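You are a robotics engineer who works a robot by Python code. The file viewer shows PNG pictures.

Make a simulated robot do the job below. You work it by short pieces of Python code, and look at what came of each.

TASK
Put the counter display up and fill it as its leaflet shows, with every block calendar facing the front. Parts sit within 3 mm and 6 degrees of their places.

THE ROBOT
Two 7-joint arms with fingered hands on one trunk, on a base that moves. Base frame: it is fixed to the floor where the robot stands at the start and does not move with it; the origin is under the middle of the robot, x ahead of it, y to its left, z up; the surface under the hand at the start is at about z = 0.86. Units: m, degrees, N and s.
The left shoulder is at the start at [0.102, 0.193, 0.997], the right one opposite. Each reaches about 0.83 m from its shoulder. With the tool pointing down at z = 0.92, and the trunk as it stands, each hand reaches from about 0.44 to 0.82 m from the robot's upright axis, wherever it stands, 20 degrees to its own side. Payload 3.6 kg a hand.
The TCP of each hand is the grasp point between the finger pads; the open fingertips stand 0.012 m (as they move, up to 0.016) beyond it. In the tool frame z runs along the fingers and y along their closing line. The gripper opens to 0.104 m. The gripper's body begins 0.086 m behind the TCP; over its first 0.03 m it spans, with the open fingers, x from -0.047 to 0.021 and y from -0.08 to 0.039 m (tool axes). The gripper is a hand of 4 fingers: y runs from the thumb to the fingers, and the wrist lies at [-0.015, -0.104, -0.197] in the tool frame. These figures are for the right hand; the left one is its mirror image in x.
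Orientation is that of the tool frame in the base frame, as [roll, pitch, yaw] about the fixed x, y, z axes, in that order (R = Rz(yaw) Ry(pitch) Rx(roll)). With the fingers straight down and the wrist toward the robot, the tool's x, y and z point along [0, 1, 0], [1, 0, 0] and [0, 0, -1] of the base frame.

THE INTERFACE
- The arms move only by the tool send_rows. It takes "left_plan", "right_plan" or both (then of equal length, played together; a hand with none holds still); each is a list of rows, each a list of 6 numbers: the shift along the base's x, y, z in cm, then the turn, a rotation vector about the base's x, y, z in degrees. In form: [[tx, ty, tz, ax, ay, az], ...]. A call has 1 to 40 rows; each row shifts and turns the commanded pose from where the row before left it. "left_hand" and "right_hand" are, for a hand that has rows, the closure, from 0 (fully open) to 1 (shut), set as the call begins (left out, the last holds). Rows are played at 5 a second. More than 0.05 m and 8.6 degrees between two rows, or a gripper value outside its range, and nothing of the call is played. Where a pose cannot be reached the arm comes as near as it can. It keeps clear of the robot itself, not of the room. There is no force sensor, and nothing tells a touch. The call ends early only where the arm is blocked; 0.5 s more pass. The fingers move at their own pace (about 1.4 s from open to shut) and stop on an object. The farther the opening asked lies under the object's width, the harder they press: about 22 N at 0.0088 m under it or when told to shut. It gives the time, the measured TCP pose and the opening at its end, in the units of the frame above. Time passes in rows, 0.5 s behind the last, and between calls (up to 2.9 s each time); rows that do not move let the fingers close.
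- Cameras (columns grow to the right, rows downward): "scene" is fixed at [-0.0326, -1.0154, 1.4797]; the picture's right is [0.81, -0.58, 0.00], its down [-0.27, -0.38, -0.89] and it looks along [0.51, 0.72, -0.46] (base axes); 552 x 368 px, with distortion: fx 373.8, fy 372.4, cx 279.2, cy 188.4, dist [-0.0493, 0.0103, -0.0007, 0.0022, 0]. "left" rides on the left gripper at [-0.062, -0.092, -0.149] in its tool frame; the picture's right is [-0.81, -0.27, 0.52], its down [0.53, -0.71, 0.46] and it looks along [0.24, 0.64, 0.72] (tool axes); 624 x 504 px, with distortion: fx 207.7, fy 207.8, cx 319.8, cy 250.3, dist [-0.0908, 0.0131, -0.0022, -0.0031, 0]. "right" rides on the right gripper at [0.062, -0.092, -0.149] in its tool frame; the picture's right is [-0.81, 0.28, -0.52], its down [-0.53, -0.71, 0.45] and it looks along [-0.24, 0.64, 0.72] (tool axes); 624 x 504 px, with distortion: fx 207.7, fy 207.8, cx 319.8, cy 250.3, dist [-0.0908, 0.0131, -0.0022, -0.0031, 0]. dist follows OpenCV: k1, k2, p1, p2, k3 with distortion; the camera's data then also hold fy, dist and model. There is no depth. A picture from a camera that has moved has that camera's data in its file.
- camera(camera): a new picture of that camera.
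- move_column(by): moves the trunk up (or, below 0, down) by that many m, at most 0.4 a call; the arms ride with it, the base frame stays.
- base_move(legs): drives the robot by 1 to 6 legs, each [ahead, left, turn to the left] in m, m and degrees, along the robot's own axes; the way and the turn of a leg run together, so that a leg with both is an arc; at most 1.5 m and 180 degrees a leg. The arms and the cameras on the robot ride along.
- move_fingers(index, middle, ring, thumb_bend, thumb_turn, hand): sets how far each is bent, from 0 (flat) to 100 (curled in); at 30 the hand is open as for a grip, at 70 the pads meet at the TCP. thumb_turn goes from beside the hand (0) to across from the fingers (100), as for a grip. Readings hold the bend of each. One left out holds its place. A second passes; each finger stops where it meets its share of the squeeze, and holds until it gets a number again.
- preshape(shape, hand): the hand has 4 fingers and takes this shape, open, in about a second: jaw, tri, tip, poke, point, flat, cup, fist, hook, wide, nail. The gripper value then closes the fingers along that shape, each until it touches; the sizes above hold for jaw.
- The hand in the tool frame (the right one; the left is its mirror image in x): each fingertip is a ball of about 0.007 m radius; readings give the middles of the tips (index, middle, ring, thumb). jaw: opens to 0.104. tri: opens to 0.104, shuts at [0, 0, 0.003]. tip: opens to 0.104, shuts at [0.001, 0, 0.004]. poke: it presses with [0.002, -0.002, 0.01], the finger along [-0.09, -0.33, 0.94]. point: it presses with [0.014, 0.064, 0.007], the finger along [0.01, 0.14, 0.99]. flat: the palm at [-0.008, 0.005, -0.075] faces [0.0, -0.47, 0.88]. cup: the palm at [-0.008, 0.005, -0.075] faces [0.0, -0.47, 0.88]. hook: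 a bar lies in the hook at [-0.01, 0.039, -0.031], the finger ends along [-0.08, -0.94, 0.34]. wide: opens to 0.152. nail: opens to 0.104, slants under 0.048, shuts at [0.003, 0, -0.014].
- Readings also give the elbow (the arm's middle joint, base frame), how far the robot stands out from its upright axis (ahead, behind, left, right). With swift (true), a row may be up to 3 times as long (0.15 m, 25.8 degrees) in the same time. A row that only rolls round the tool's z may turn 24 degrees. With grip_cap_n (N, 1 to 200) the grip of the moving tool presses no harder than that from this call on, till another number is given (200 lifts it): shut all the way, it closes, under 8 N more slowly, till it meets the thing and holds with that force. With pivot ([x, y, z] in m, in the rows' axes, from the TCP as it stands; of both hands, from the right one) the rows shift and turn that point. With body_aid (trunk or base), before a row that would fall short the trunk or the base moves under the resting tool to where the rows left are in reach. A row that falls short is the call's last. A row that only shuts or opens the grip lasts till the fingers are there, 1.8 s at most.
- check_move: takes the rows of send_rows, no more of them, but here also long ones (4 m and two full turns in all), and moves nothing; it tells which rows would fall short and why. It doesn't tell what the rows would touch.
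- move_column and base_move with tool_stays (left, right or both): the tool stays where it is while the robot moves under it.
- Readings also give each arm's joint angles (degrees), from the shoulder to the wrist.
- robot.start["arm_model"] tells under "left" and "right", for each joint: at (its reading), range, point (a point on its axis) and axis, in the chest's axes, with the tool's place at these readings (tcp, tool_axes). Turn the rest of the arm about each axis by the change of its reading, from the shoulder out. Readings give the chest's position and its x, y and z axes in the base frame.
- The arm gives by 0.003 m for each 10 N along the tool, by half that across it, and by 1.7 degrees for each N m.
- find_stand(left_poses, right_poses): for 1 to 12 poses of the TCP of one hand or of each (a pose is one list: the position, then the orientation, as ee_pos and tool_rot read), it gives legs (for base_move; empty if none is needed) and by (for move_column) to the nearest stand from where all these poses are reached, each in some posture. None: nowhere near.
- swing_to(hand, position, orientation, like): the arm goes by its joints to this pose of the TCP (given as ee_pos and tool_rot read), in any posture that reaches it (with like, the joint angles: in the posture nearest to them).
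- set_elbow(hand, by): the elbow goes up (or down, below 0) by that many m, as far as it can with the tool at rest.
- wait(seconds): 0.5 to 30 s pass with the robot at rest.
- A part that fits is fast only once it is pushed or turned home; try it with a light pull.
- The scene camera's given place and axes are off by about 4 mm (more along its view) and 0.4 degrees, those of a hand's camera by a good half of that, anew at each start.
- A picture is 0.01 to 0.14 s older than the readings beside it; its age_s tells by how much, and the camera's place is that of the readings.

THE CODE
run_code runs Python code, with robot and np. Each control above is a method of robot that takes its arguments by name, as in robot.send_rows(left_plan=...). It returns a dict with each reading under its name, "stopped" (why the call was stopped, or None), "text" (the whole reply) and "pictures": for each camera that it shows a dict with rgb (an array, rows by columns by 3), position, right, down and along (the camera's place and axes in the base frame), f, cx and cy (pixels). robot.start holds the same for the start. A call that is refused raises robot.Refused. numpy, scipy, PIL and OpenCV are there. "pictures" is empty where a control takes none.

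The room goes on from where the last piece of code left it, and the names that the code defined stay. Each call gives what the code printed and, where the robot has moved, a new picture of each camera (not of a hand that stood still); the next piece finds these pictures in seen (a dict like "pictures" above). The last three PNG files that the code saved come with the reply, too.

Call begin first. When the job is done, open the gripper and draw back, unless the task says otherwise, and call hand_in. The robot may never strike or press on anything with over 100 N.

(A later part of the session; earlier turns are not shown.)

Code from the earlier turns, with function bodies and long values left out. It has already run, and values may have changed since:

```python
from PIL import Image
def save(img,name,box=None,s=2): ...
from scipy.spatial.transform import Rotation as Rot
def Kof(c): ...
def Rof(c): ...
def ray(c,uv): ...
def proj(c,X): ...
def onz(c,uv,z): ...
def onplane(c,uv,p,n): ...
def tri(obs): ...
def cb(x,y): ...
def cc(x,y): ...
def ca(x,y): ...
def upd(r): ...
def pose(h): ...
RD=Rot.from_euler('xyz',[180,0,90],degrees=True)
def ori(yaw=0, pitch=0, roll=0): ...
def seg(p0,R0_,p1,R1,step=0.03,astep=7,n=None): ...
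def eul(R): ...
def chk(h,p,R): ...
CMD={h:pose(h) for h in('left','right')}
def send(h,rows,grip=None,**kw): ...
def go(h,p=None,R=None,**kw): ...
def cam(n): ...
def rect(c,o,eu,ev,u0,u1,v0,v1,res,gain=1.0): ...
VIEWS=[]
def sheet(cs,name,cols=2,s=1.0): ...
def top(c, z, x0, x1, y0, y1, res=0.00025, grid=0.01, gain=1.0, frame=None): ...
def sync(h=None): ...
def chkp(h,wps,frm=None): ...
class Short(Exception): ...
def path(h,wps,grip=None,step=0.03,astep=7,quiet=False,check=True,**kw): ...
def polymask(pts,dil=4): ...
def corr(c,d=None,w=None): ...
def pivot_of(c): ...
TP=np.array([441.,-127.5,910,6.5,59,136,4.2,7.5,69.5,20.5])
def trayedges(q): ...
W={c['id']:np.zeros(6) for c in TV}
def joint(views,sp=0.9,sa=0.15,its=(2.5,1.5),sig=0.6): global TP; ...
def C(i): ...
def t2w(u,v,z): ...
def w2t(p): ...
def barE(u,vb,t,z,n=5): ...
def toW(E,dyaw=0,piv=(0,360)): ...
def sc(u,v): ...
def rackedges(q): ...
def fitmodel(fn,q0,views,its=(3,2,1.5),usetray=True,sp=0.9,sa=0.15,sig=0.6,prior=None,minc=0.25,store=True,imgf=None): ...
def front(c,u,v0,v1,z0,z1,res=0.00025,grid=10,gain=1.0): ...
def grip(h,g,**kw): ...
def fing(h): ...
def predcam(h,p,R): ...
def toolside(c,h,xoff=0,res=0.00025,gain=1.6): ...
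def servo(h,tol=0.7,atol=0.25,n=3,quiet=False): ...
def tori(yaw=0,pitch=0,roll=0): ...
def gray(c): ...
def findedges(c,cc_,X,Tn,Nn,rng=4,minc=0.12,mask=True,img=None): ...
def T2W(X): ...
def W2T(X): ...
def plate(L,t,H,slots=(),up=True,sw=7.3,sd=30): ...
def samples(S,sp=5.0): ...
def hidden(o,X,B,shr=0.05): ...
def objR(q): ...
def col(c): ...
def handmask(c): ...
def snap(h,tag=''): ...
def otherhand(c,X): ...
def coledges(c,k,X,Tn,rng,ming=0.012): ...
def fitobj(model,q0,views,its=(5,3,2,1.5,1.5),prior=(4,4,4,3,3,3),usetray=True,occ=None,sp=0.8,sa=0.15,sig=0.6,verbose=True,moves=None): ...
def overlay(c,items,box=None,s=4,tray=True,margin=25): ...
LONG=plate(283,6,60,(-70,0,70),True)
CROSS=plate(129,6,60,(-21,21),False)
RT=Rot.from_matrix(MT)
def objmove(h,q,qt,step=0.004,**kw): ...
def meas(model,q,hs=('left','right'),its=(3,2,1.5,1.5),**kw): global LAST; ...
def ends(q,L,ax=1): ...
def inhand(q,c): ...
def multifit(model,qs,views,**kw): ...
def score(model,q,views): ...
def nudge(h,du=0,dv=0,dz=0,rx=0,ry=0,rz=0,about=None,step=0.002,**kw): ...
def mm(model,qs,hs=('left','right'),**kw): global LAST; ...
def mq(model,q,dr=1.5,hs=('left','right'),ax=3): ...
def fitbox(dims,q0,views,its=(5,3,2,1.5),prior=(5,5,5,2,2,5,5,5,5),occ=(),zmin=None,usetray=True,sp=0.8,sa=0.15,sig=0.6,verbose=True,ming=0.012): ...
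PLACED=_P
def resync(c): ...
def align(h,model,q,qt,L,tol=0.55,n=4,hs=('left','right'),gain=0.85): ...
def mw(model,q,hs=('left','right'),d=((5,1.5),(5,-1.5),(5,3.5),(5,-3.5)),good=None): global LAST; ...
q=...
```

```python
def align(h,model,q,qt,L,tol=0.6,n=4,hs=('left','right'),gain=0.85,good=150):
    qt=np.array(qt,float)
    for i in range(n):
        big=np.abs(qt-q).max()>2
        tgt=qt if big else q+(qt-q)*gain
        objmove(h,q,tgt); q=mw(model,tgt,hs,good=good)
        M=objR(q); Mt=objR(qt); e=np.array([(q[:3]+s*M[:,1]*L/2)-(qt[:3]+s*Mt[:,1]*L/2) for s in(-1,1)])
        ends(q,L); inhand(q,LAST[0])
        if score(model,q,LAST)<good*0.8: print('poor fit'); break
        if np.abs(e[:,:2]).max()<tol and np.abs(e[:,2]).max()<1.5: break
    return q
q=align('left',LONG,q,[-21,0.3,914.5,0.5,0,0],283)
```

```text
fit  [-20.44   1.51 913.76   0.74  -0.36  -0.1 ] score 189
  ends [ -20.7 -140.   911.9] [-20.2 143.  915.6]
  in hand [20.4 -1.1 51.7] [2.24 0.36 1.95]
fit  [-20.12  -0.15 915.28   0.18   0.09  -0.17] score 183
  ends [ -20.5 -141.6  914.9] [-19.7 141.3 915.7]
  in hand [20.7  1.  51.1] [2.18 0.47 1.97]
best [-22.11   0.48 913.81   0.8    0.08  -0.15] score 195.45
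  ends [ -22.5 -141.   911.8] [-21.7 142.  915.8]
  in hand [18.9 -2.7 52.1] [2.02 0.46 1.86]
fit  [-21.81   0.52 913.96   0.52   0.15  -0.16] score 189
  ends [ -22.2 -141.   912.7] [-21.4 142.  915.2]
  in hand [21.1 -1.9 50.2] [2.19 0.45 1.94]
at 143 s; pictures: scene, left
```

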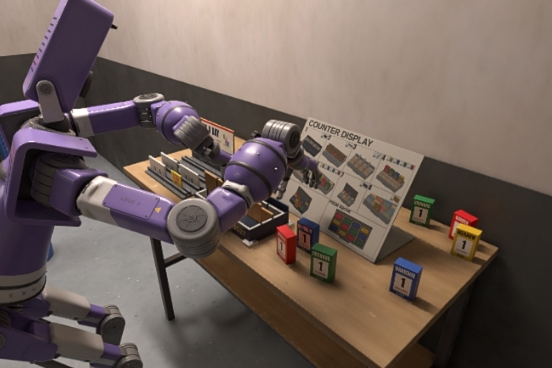

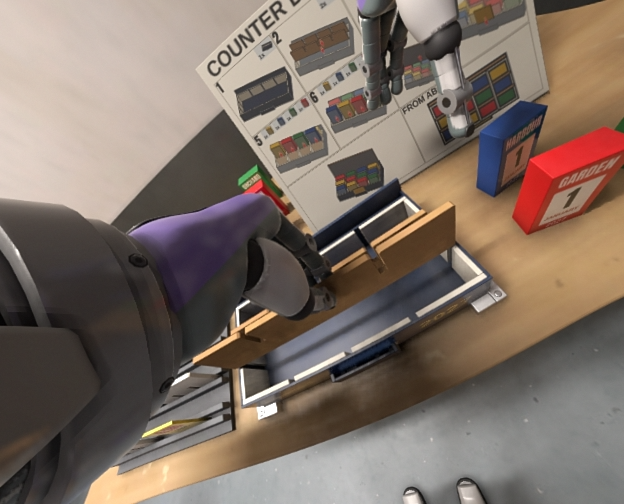

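```python
r=robot.camera(camera='left'); print([k for k in r.keys()][:8], r['text'][:200])
qt=np.array([-21.3,0.3,906.5,0.5,0.15,0]); objmove('left',q,qt,step=0.002); q=mw(LONG,qt,d=((3,1.5),(3,-1.5),(2,3)),good=175); ends(q,283); inhand(q,LAST[0])
```

```text
['stopped', 'text', 'taken', 'pictures'] taken
fit  [-20.08   0.14 909.82  -0.14  -0.26  -0.56] score 194
  ends [ -21.5 -141.4  910.2] [-18.7 141.6 909.5]
  in hand [18.3 -2.3 49.7] [1.51 0.14 1.34]
at 144 s; pictures: scene, left
```

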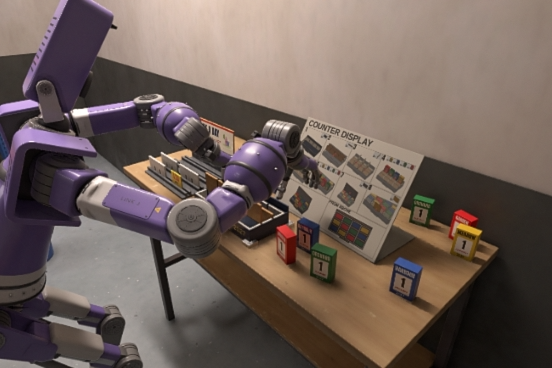

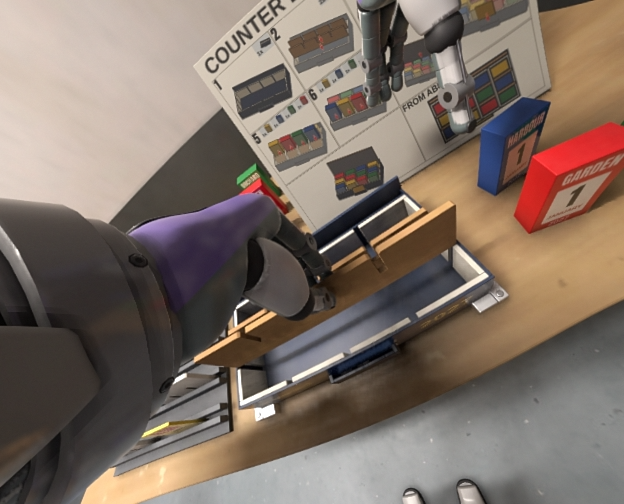

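```python
Image.fromarray(np.hstack([top(C(LAST[0]),0.9103,-0.045,0.0,0.12,0.16,res=0.00006,grid=0.005,frame=(TP[0]*1e-3,TP[1]*1e-3,TP[3]),gain=1.3),top(C(LAST[1]),0.9103,-0.045,0.0,-0.16,-0.12,res=0.00006,grid=0.005,frame=(TP[0]*1e-3,TP[1]*1e-3,TP[3]),gain=1.3)])).save('b.png')
nudge('left',dz=7); q=mw(LONG,q+[0,0,4,0,0,0],good=175); ends(q,283); inhand(q,LAST[0])
q=align('left',LONG,q,[-21,1.0,915.5,1.4,0,0],283,n=3)
```

```text
fit  [-19.5   -0.48 913.15  -0.31  -0.29  -0.33] score 179
  ends [ -20.3 -142.   913.9] [-18.7 141.  912.4]
  in hand [19.  -0.8 50.2] [1.34 0.14 1.32]
fit  [-20.76   0.13 915.8    0.77  -0.32  -0.34] score 202
  ends [ -21.6 -141.4  913.9] [-19.9 141.6 917.7]
  in hand [18.2  0.  50.1] [ 1.12 -0.1   1.4 ]
fit  [-21.25   1.45 916.41   1.38   0.18   0.17] score 187
  ends [ -20.9 -140.   913. ] [-21.7 142.9 919.8]
  in hand [17.5  0.8 50.9] [1.35 0.16 1.06]
fit  [-21.11   1.23 916.17   1.42   0.03   0.18] score 187
  ends [ -20.7 -140.2  912.7] [-21.5 142.7 919.7]
  in hand [19.   0.2 50.9] [ 1.39 -0.04  1.19]
at 147 s; pictures: scene, left, b.png
```

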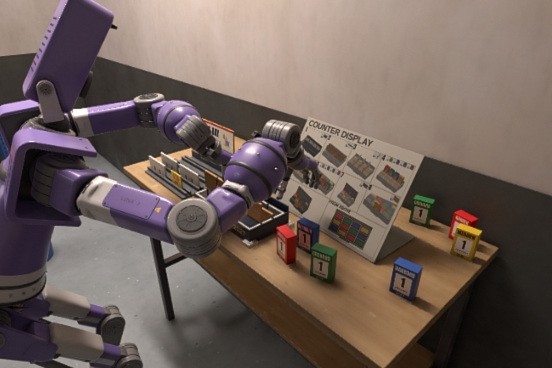

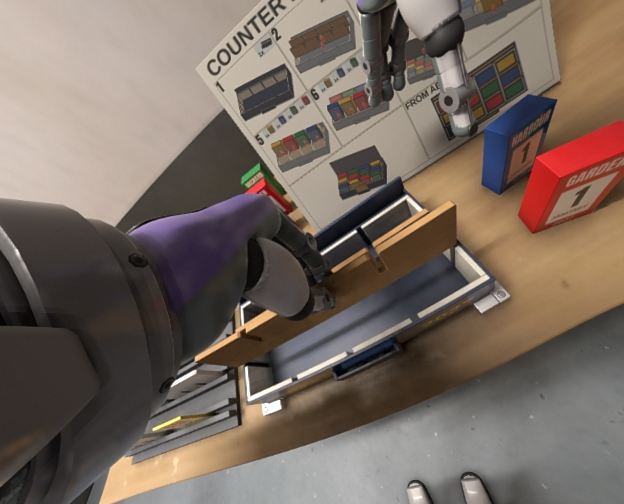

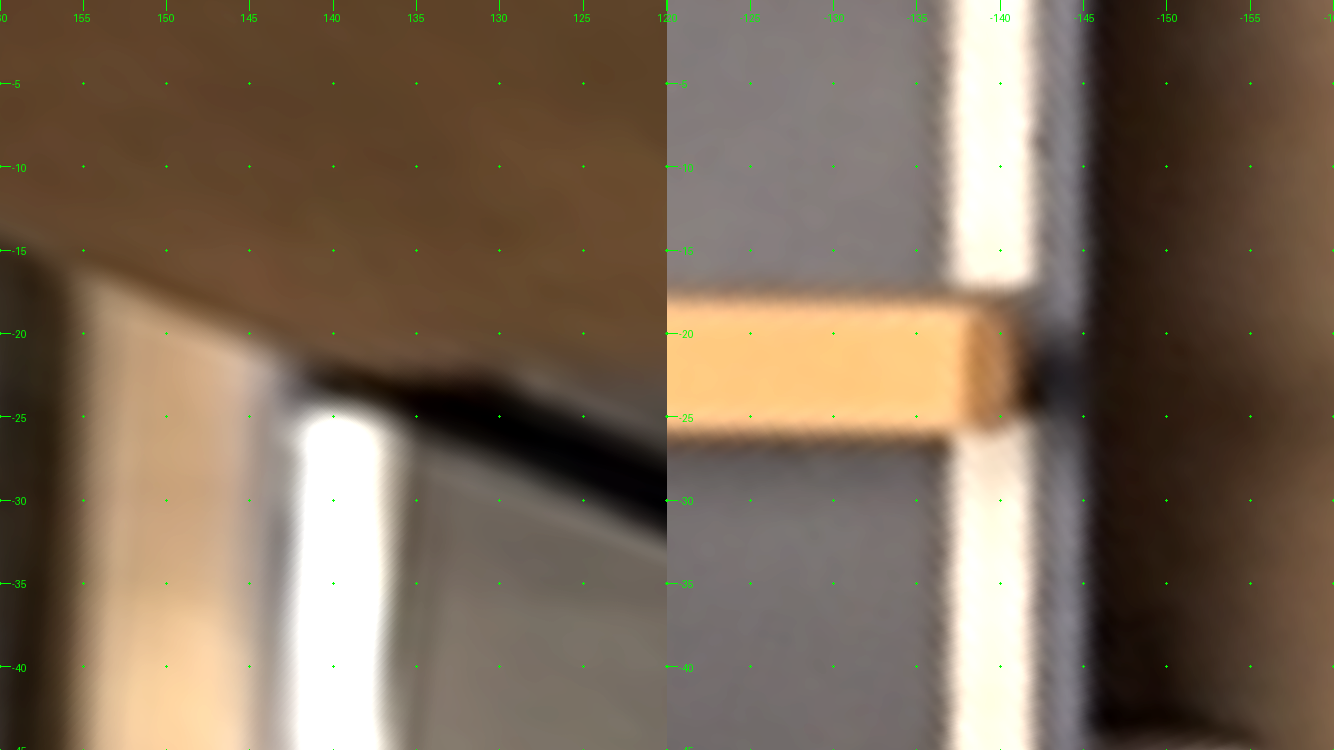

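```python
D3=((3,1.5),(3,-1.5),(2,3))
nudge('left',dz=-6); q=mw(LONG,q+[0,0,-6,0,0,0],d=D3,good=175); ends(q,283); inhand(q,LAST[0])
```

```text
fit  [-21.54   0.49 909.89   1.36   0.13   0.14] score 194
  ends [ -21.2 -141.   906.5] [-21.9 141.9 913.3]
  in hand [18.4 -1.9 49.7] [1.41 0.1  1.14]
at 148 s; pictures: scene, left
```

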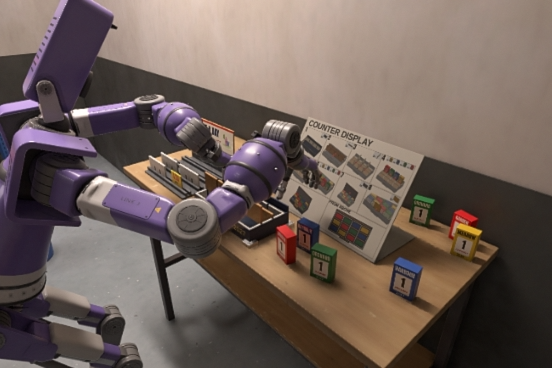

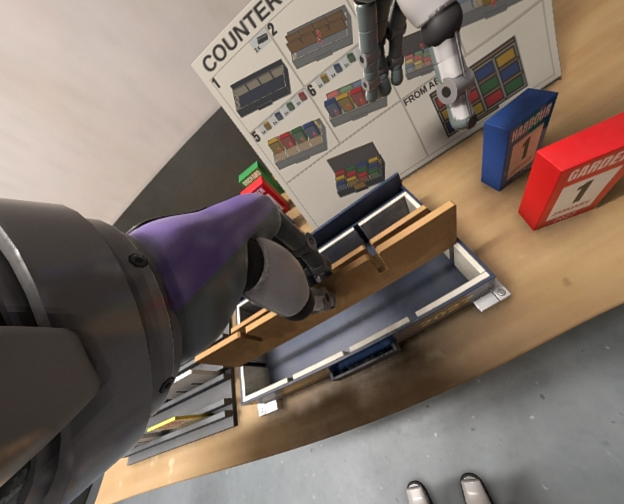

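```python
qt=np.array([-21.0,-0.3,908.2,1.3,0.1,0]); objmove('left',q,qt,step=0.002); q=mw(LONG,qt,d=D3,good=175); ends(q,283); inhand(q,LAST[0])
e=q[:3]+objR(q)[:,1]*141.5
if abs(e[0]+21)<0.6 and e[1]<141.8:
    nudge('left',rx=-1.3,about=[-21,-141.5,905],step=0.0015); q=mw(LONG,np.array([-21,0,905,0,0,0.]),d=D3,good=175); ends(q,283); inhand(q,LAST[0])
```

```text
fit  [-21.06   0.76 908.09   1.6   -0.07   0.15] score 199
  ends [ -20.7 -140.7  904.1] [-21.4 142.2 912. ]
  in hand [19.  -1.7 50.6] [1.18 0.02 1.38]
at 148 s; pictures: scene
```

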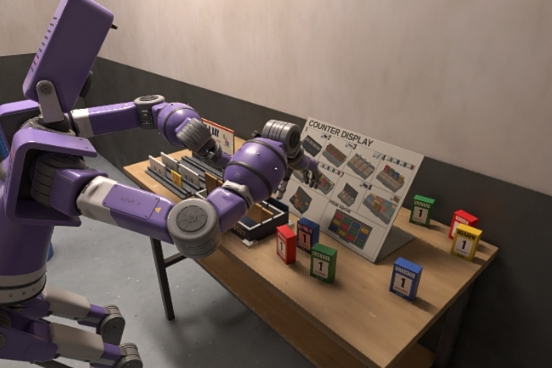

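```python
nudge('left',dv=-1.1,du=0.1); q=mw(LONG,q+[0,-1,0,0,0,0],d=D3,good=175); ends(q,283); inhand(q,LAST[0])
e=q[:3]+objR(q)[:,1]*141.5
if abs(e[0]+21)<0.7 and e[1]<141.8:
    nudge('left',rx=-1.5,about=[-21,-141.5,904],step=0.0015); q=mw(LONG,np.array([-21,0,904,0,0,0.]),d=D3,good=175); ends(q,283); inhand(q,LAST[0])
```

```text
fit  [-20.56  -0.23 908.38   1.56   0.01  -0.11] score 189
  ends [ -20.8 -141.7  904.5] [-20.3 141.2 912.2]
  in hand [19.6  0.6 50.7] [1.27 0.06 1.25]
at 149 s; pictures: scene
```

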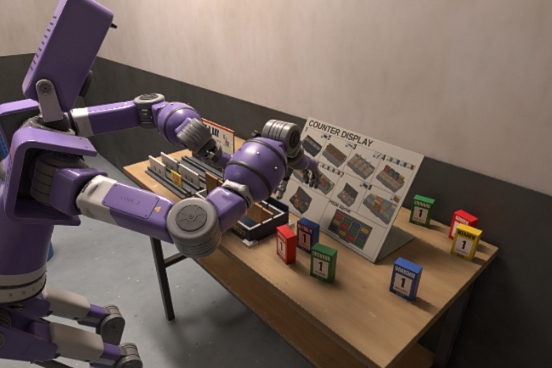

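```python
nudge('left',du=-0.3,rx=-1.4,about=[-21,-141.5,904],step=0.0012); q=mw(LONG,np.array([-21,0,905,0.2,0,0.]),d=D3,good=175); ends(q,283); inhand(q,LAST[0])
```

```text
fit  [-20.88  -0.35 905.74   0.44  -0.02  -0.15] score 189
  ends [ -21.3 -141.8  904.7] [-20.5 141.1 906.8]
  in hand [18.8 -0.1 50.8] [ 1.36 -0.01  1.3 ]
at 150 s; pictures: scene
```

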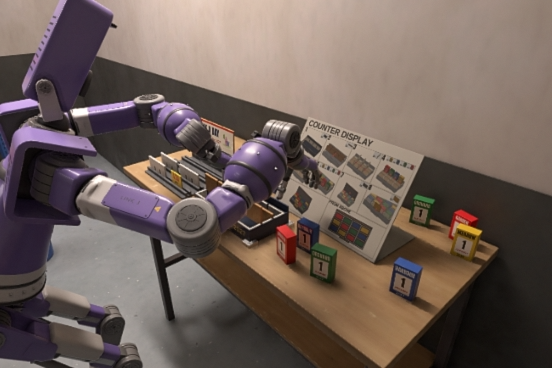

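```python
def descend(h,model,q,u,zf,L,dz=5,good=160,n=14,hs=('left','right')):
    for i in range(n):
        if q[2]<zf+0.8 and abs(q[3])<0.3: break
        z=max(zf-0.5,q[2]-(dz if abs(q[3])<1.0 else 2.5))
        vb=np.clip(-q[3]*0.5,-0.8,0.8)
        qt=np.array([u,vb,z,0,0,0.]); objmove(h,q,qt,step=0.002); q=mw(model,qt,hs,d=((3,1.5),(3,-1.5),(3,3),(3,-3)),good=good); ends(q,L)
        if score(model,q,LAST)<good*0.8 or abs(q[3])>3.2 or q[2]-z>3.5: print('stop'); break
    inhand(q,LAST[0]); return q
q=descend('left',LONG,q,-21,864,283)
overlay(LAST[0],[(LONG,q)],s=4.5).save('a.png')
```

```text
fit  [-21.1    0.69 900.42   0.91  -0.4   -0.03] score 210
  ends [ -21.2 -140.8  898.2] [-21.  142.2 902.7]
fit  [-20.63  -0.   895.71  -0.36  -0.01   0.21] score 190
  ends [ -20.1 -141.5  896.6] [-21.1 141.5 894.8]
fit  [-20.55  -0.17 890.68   0.04  -0.33   0.2 ] score 195
  ends [ -20.1 -141.7  890.6] [-21.1 141.3 890.8]
fit  [-21.04   0.42 885.64   0.28   0.2    0.04] score 190
  ends [ -20.9 -141.1  885. ] [-21.1 141.9 886.3]
fit  [-20.49  -0.51 880.28  -0.21   0.21  -0.18] score 190
  ends [ -20.9 -142.   880.8] [-20.  141.  879.8]
fit  [-20.99  -0.82 875.33  -2.08  -0.48   0.01] score 209
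  ends [ -21.  -142.2  880.5] [-21.  140.6 870.2]
fit  [-21.19   0.65 872.87   1.35   0.15  -0.06] score 197
  ends [ -21.3 -140.8  869.5] [-21.  142.1 876.2]
fit  [-21.18   0.35 870.1    1.36   0.09  -0.06] score 192
  ends [ -21.3 -141.1  866.7] [-21.  141.8 873.5]
fit  [-21.23   0.24 868.61   1.1    0.69  -0.04] score 190
  ends [ -21.3 -141.2  865.9] [-21.1 141.7 871.3]
fit  [-22.23  -0.49 866.09  -0.24   0.94  -0.14] score 181
  ends [ -22.6 -142.   866.7] [-21.9 141.  865.5]
fit  [-21.3   -0.63 864.13  -0.19   0.05  -0.16] score 189
  ends [ -21.7 -142.1  864.6] [-20.9 140.9 863.7]
  in hand [21.3 -2.6 49.1] [3.61 1.15 1.27]
at 159 s; pictures: scene, left, a.png
```

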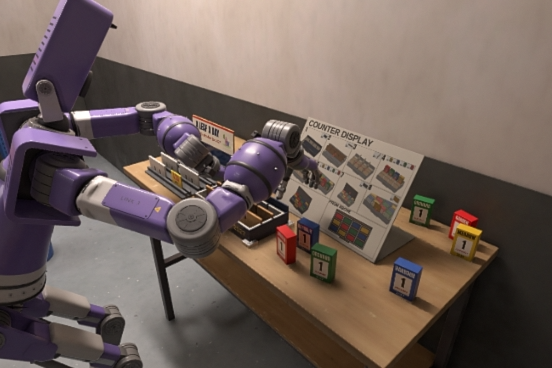

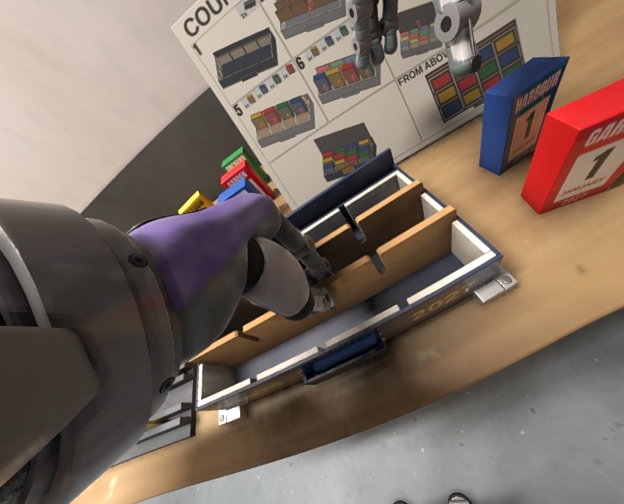

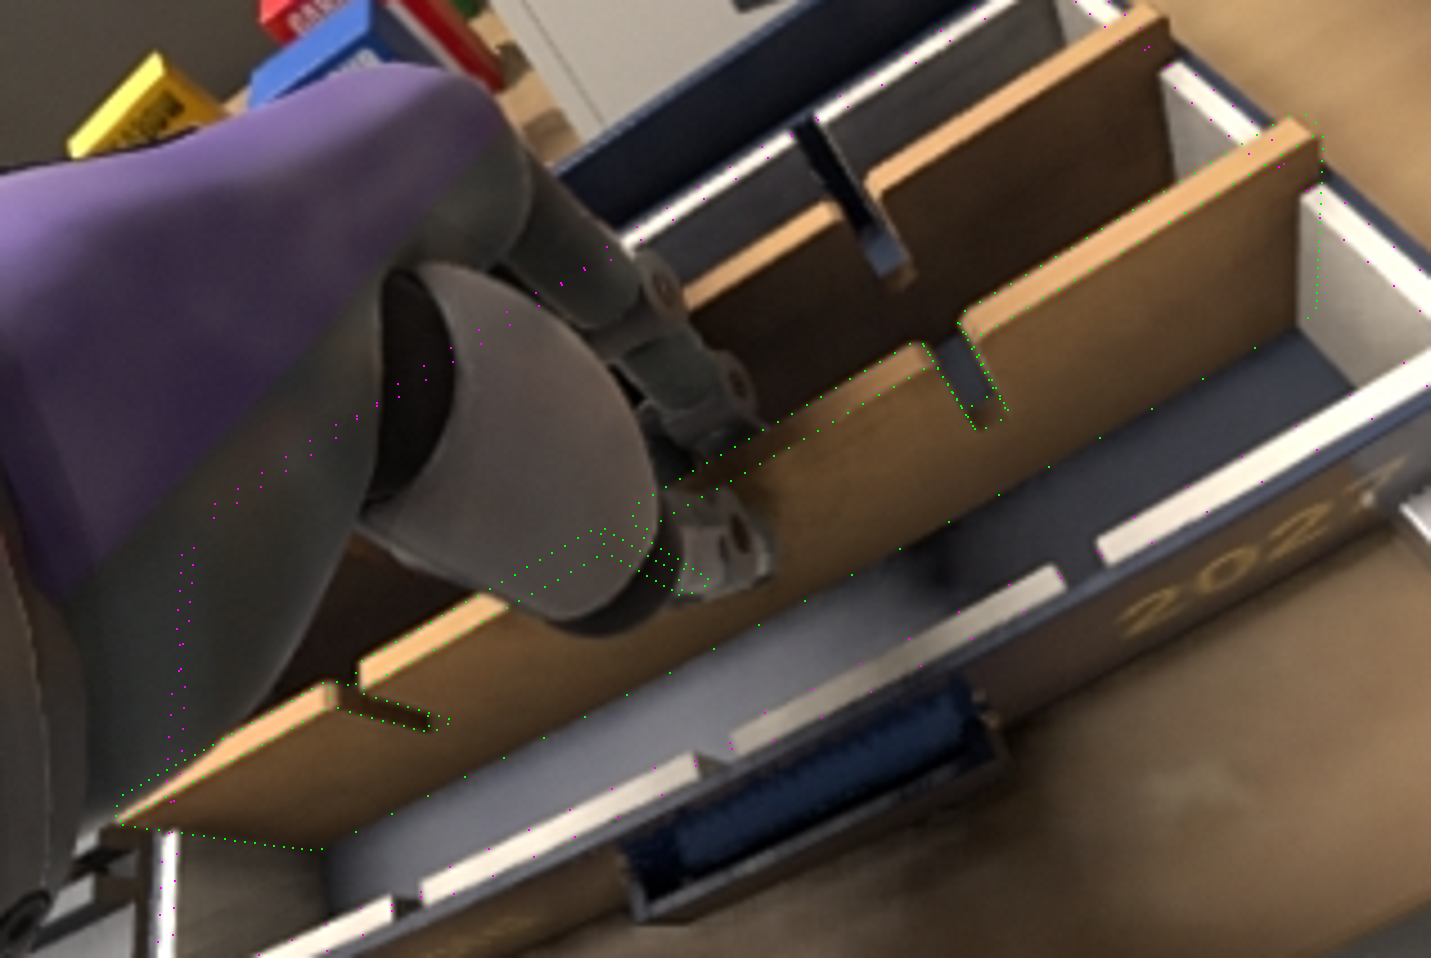

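```python
grip('left',0.87); nudge('left',dz=40,step=0.01)
q=mw(LONG,np.array([-21,0,864,0,0,0.]),good=150); ends(q,283)
PLACED+=[(LONG[0][i]+[-21,0,864]).tolist() for i in range(len(LONG[0]))]
resync(LAST[0])
def pick_plate(model,q0,depth,H,g=0.8,cap=14,dv=0,pitch=4.5,h='left',lift=(22,85)):
    u,v=q0[0],q0[1]+dv; top_=q0[2]+H
    grip(h,g)
    go(h,t2w(u+1,v,top_+28),tori(0,pitch),step=0.025,quiet=True)
    c=snap(h,'pre'); qa=fitobj(model,q0,[c],prior=(0.3,0.3,0.3,0.1,0.3,0.1),usetray=False,occ=RAILS); resync(c); print('tcp',w2t(CMD[h][0]))
    path(h,[(t2w(u+0.8,v,top_+14),tori(0,pitch),0.008),(t2w(u+0.8,v,top_-depth),None,0.006)])
    grip(h,1.0,grip_cap_n=cap); fing(h)
    path(h,[(t2w(u+0.8,v,top_-depth+lift[0]),None,0.005),(t2w(u+0.8,v,top_-depth+lift[1]),None,0.015)]); fing(h)
RAILS=[[[u-10,215,860],[u-4,505,880]] for u in(-55.2,-4.8,45.6,95.9)]
path('left',[(t2w(-21,-18,1000),None,0.02),(t2w(-4,285,1000),tori(0,4.5))],quiet=True)
pick_plate(CROSS,np.array([-4.8,285,867,0,0,0.]),6,60)
c=snap('left','held'); q=multifit(CROSS,[np.array([-4.8,285,952,0,0,rz]) for rz in(-4,0,4)],[c],usetray=False); inhand(q,c)
overlay(c,[(CROSS,q)],s=6,tray=False).save('a.png')
```

```text
fit  [-21.49  -0.65 864.22  -0.19   0.08  -0.11] score 223
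  ends [ -21.8 -142.1  864.7] [-21.2 140.9 863.8]
q [ -4.91 285.   866.89   0.01  -0.05  -0.02] sd [0.28 0.28 0.29 0.1  0.28 0.1 ] [(143, 77, 0, [0.8, 0.1, 0.8, -0.0, -0.0, 0.1])] cost/n 0.10
tcp [ -4.1437 283.4179 955.5139]
left at [0.407  0.1559 0.9207] [175.6, -0.1, 96.6] err mm [-1.1  1.2 -0.3] deg [ 0.1  0.1 -0. ] w 0.0198 j [115  55 -92 132  42 -84  88]
left tri w 0.0018 [69.0, 70.0, 96.0, 69.0, 100.0] [[-0.009, 0.0065, 0.0041], [0.0094, 0.008, 0.003], [0.0248, -0.0063, -0.0569], [-0.0002, -0.0088, 0.003]]
left at [0.4063 0.1569 1.0061] [175.6, -0.1, 96.6] err mm [-1.8  2.2  0.1] deg [ 0.1  0.1 -0. ] w 0.0012 j [124  55 -85 132  56 -90  82]
left tri w 0.0012 [70.0, 70.0, 100.0, 69.0, 100.0] [[-0.009, 0.0065, 0.0041], [0.009, 0.0066, 0.0037], [0.0247, -0.0054, -0.0653], [-0.0002, -0.0088, 0.003]]
best [ -4.54 286.6  951.03  -0.1    1.78  -0.33] score 82.42
  in hand [-0.9 -3.2 55. ] [-0.21  6.18 -0.33]
at 172 s; pictures: scene, left, a.png
```

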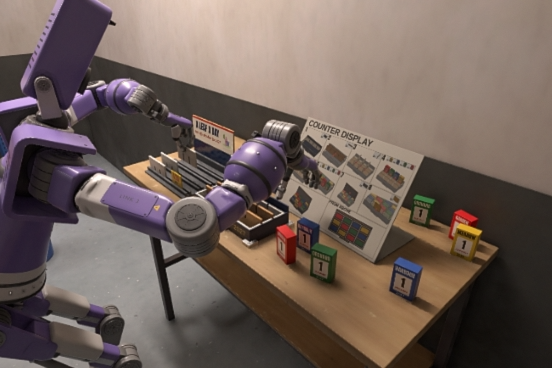

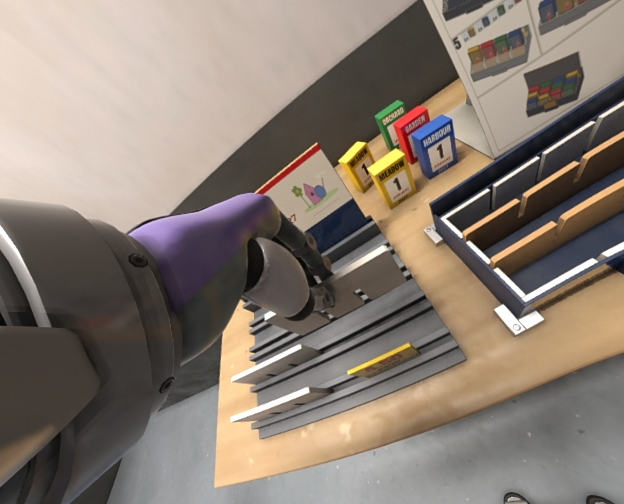

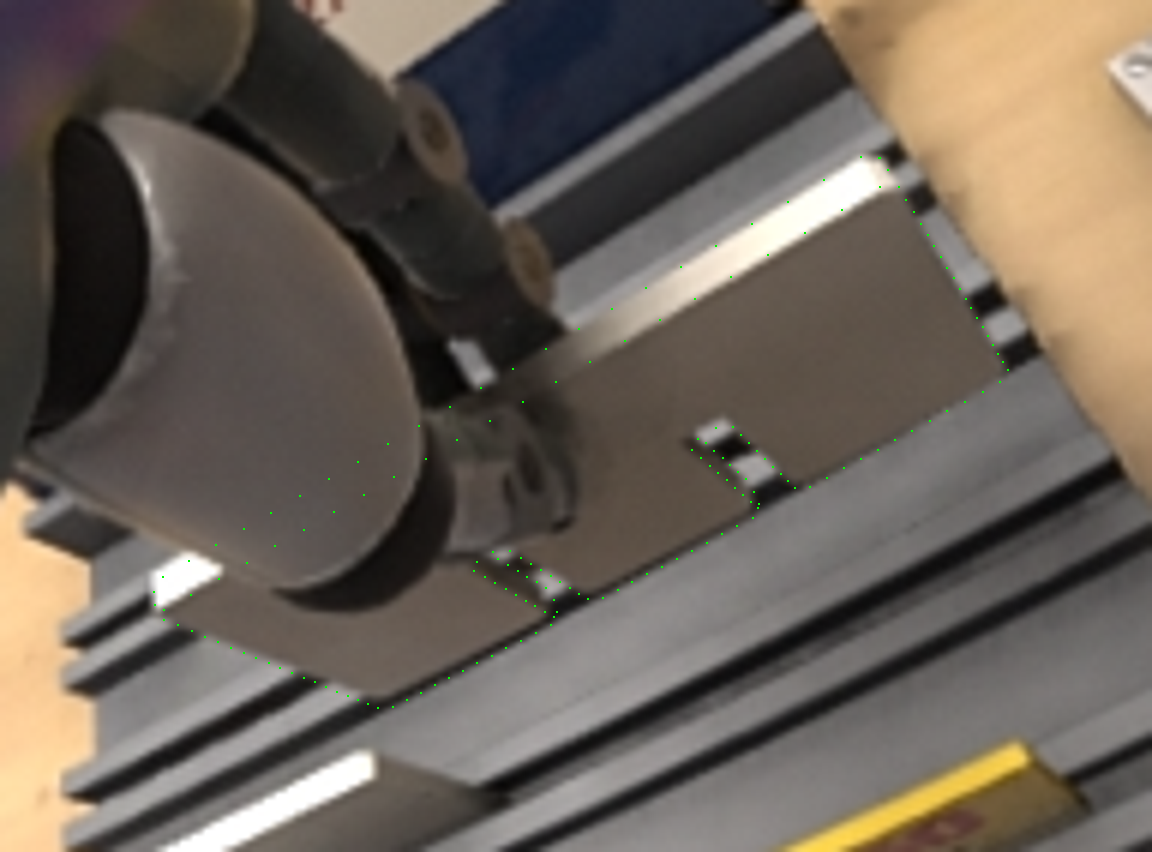

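```python
def rot90(m):
    B,E,S=m; sw=lambda a:np.array(a,float)[...,[1,0,2]]
    return sw(B),np.c_[sw(E[:,:3]),sw(E[:,3:])],[(tuple(sw(a)),tuple(sw(b))) for a,b in S]
CROSSY=rot90(CROSS)
def endp(q,L,ax):
    M=objR(q); return np.array([q[:3]-M[:,ax]*L/2,q[:3]+M[:,ax]*L/2])
def ends(q,L,ax=None):
    ax=(0 if L==129 else 1) if ax is None else ax; e=endp(q,L,ax); print('  ends',np.round(e[0],1),np.round(e[1],1))
def inhand(q,c):
    k=C(c); Rt=Rot.from_rotvec(W[c['id']][3:],degrees=True)*c['Rt']; ref=VIEWS[17] if c['hand']=='left' else VIEWS[5]; k0=corr(ref)
    Rk=Rot.from_matrix(Rof(k).T@Rof(k0))*ref['Rt']; p=k['position']+Rk.apply(ref['Rt'].inv().apply(ref['tcp']-k0['position']))
    a=Rk.inv().apply(T2W(q[:3])-p)*1e3; b=((Rk*RD.inv()).inv()*RT*Rot.from_rotvec(q[3:],degrees=True))
    e=b.as_euler('zxy',degrees=True); print('  in hand',np.round(a,1),'yaw,rx,ry',np.round(e,2)); return np.r_[a,e]
pr,Rr_=[0.485,-0.36,1.01],ori(0,15,12); k=predcam('right',pr,Rr_); print(w2t(k['position']),proj(k,[t2w(-65,-70,915),t2w(65,-70,915),t2w(0,-70,975)]))
go('right',pr,Rr_)
path('left',[(t2w(-4,150,1010),tori(-30,6)),(t2w(0,-70,1010),tori(-90,6)),(t2w(1,-70,987),None,0.01)])
q=mw(CROSSY,np.array([0,-70,932,0,0,0.]),d=((5,3),(5,-3),(3,3),(3,-3))); ends(q,129); inhand(q,LAST[0])
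overlay(LAST[0],[(CROSSY,q)],s=6,margin=45).save('a.png'); overlay(LAST[1],[(CROSSY,q)],s=6,margin=45).save('b.png')
```

```text
[-106.0784 -184.6249 1140.122 ] [[ 63.8416 381.8509]
 [161.5418 267.3903]
 [109.5861 271.4651]]
right at [ 0.4857 -0.359   1.0096] [164.8, -12.1, 89.9] err mm [ 0.7  1.  -0.4] deg [ 0.1 -0.2 -0.1] w 0.1036 j [  74   79  -35  108 -110   50 -146]
left at [ 0.4537 -0.1968  0.9864] [173.9, -0.1, 6.5] err mm [-0.2  0.6 -0.6] deg [-0.1 -0.1 -0.1] w 0.0013 j [116   2 -79  68  97 -58 -22]
best [  0.27 -70.48 934.62  -2.21   0.22  -2.07] score 154.29
  ends [-64.2 -68.1 934.8] [ 64.7 -72.8 934.4]
  in hand [-1.2 -1.8 53.7] yaw,rx,ry [88.01 -0.25  3.84]
at 177 s; pictures: scene, right, left, a.png, b.png
```

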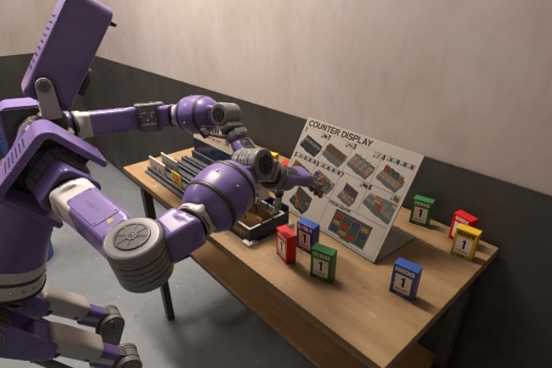

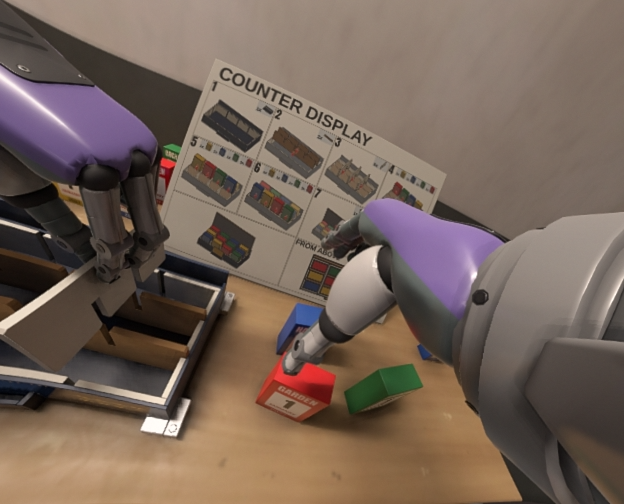

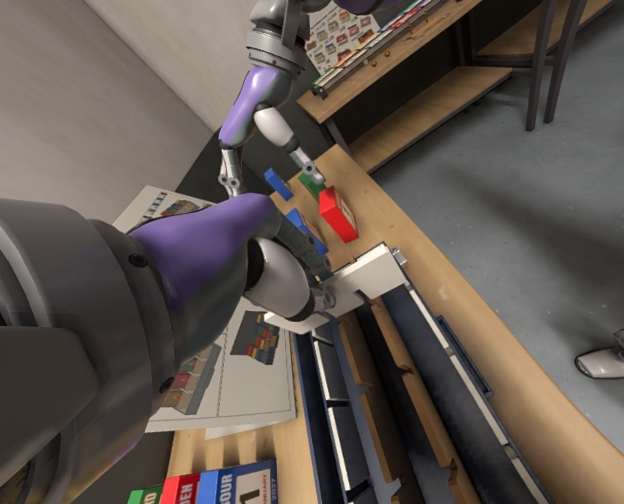

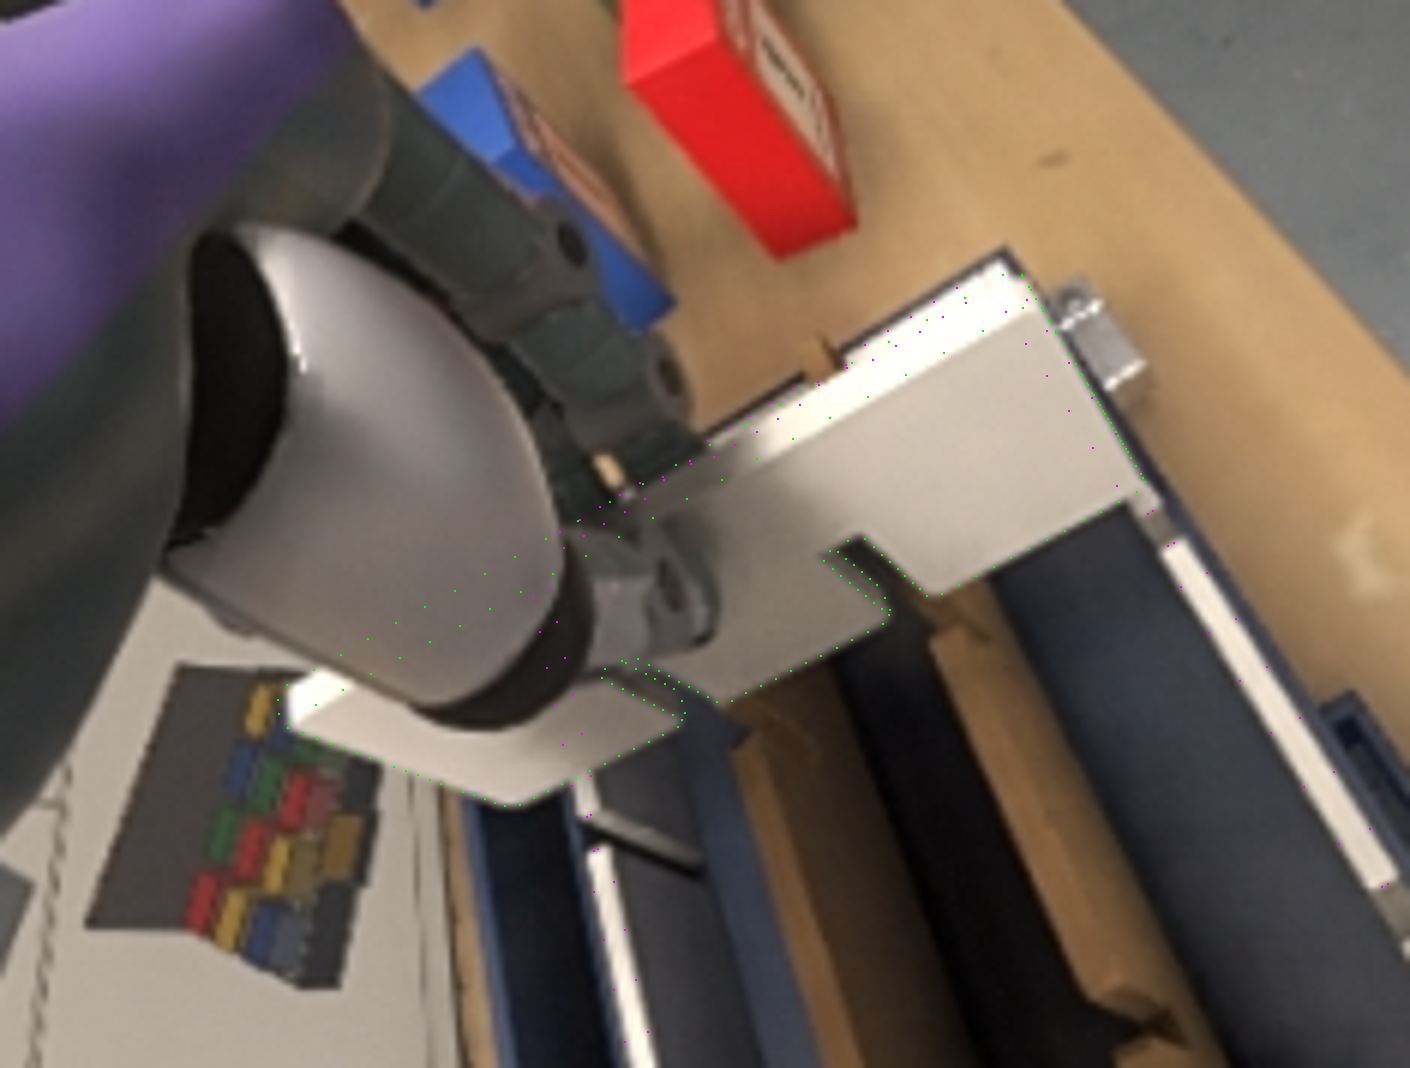

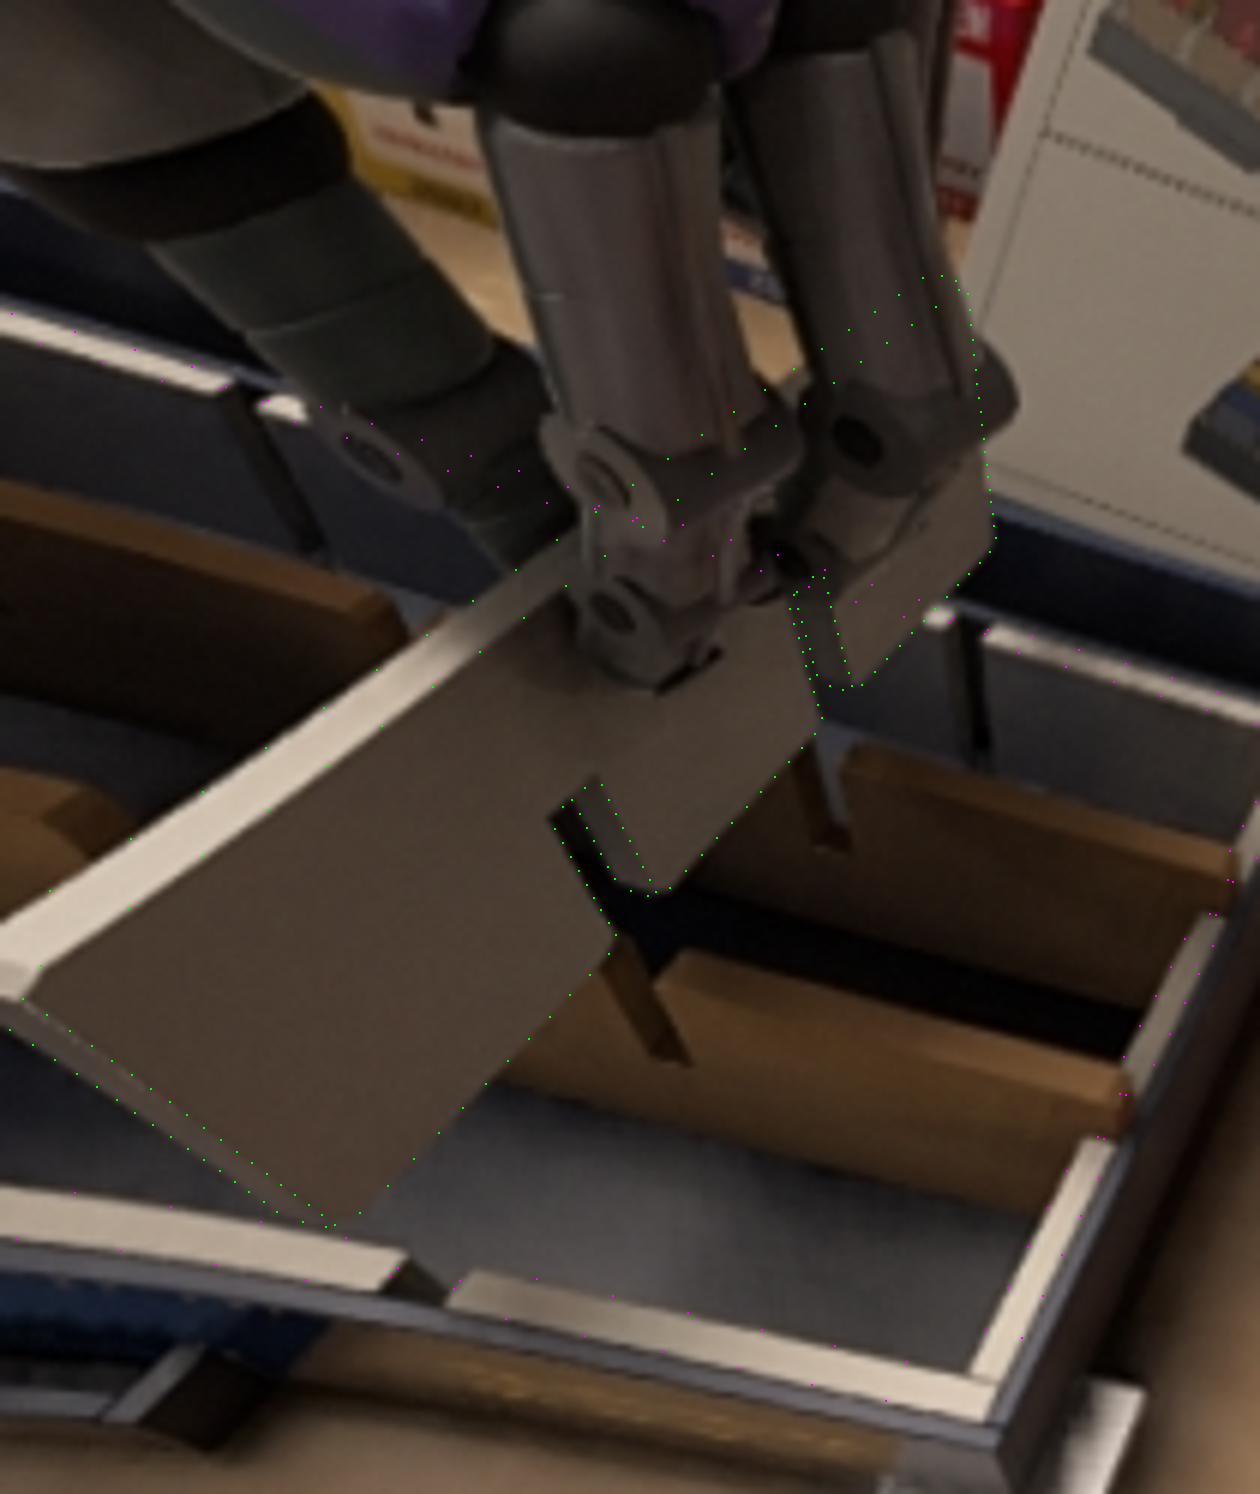

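```python
def align(h,model,q,qt,L,tol=0.6,n=4,hs=('left','right'),gain=0.85,good=120,ax=None):
    qt=np.array(qt,float); ax=(0 if L==129 else 1) if ax is None else ax
    for i in range(n):
        big=np.abs(qt-q).max()>2
        tgt=qt if big else q+(qt-q)*gain
        objmove(h,q,tgt,step=0.003); q=mw(model,tgt,hs,good=good)
        e=endp(q,L,ax)-endp(qt,L,ax); ends(q,L,ax); inhand(q,LAST[0])
        if score(model,q,LAST)<good*0.8: print('poor fit'); break
        if np.abs(e[:,:2]).max()<tol and np.abs(e[:,2]).max()<1.5: break
    return q
q=align('left',CROSSY,q,[0,-70,927,0,0,0],129,n=3)
q=align('left',CROSSY,q,[0,-70,913,0,0,0],129,n=4)
```

```text
fit  [ -0.04 -68.95 927.17  -0.01  -0.17  -0.19] score 154
  ends [-64.5 -68.7 927. ] [ 64.5 -69.2 927.4]
  in hand [-1.3 -1.8 53.8] yaw,rx,ry [88.03 -0.1   3.56]
fit  [  0.39 -69.56 927.49   0.09  -0.12  -0.18] score 153
  ends [-64.1 -69.4 927.4] [ 64.9 -69.8 927.6]
  in hand [-1.4 -2.  53.6] yaw,rx,ry [88.   -0.04  3.62]
fit  [ -0.26 -70.88 926.27  -0.26   0.26   0.32] score 157
  ends [-64.8 -71.2 926.6] [ 64.2 -70.5 926. ]
  in hand [-1.2 -1.8 53.8] yaw,rx,ry [88.03 -0.1   3.64]
fit  [ -0.31 -70.63 914.18  -1.12  -0.35   2.73] score 142
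  ends [-64.7 -73.7 913.8] [ 64.1 -67.6 914.5]
  in hand [-0.9 -1.1 54. ] yaw,rx,ry [91.04  0.15  2.43]
fit  [  0.05 -70.71 911.67  -0.76   0.35  -0.55] score 141
  ends [-64.4 -70.1 912.1] [ 64.5 -71.3 911.3]
  in hand [-0.9 -0.4 54.3] yaw,rx,ry [90.21 -0.1   1.74]
fit  [  0.45 -70.14 912.07  -0.25  -0.14  -0.3 ] score 145
  ends [-64.  -69.8 911.9] [ 65.  -70.5 912.2]
  in hand [-1.  -0.4 54.3] yaw,rx,ry [90.19 -0.25  1.64]
at 181 s; pictures: scene, left
```

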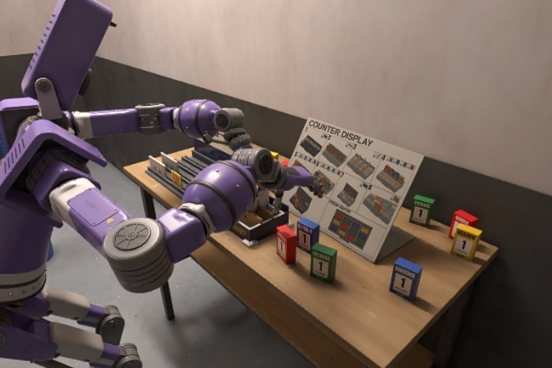

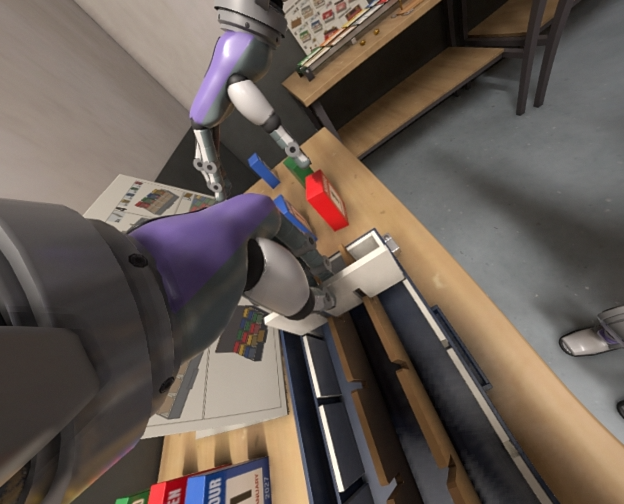

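```python
D4=((4,2),(4,-2),(2,2.5))
nudge('left',dz=-5,du=-0.3,dv=0.1,rz=0.2); q=mw(CROSSY,np.array([0,-70,907,0,0,0.]),d=D4,good=135); ends(q,129); inhand(q,LAST[0])
overlay(LAST[0],[(CROSSY,q)],s=6,margin=25).save('a.png')
```

```text
best [  0.49 -70.   908.25  -0.03  -0.16  -0.09] score 131.95
  ends [-64.  -69.9 908.1] [ 65.  -70.1 908.4]
  in hand [-1.1 -0.3 54.5] yaw,rx,ry [90.23 -0.23  1.71]
at 182 s; pictures: scene, left, a.png
```

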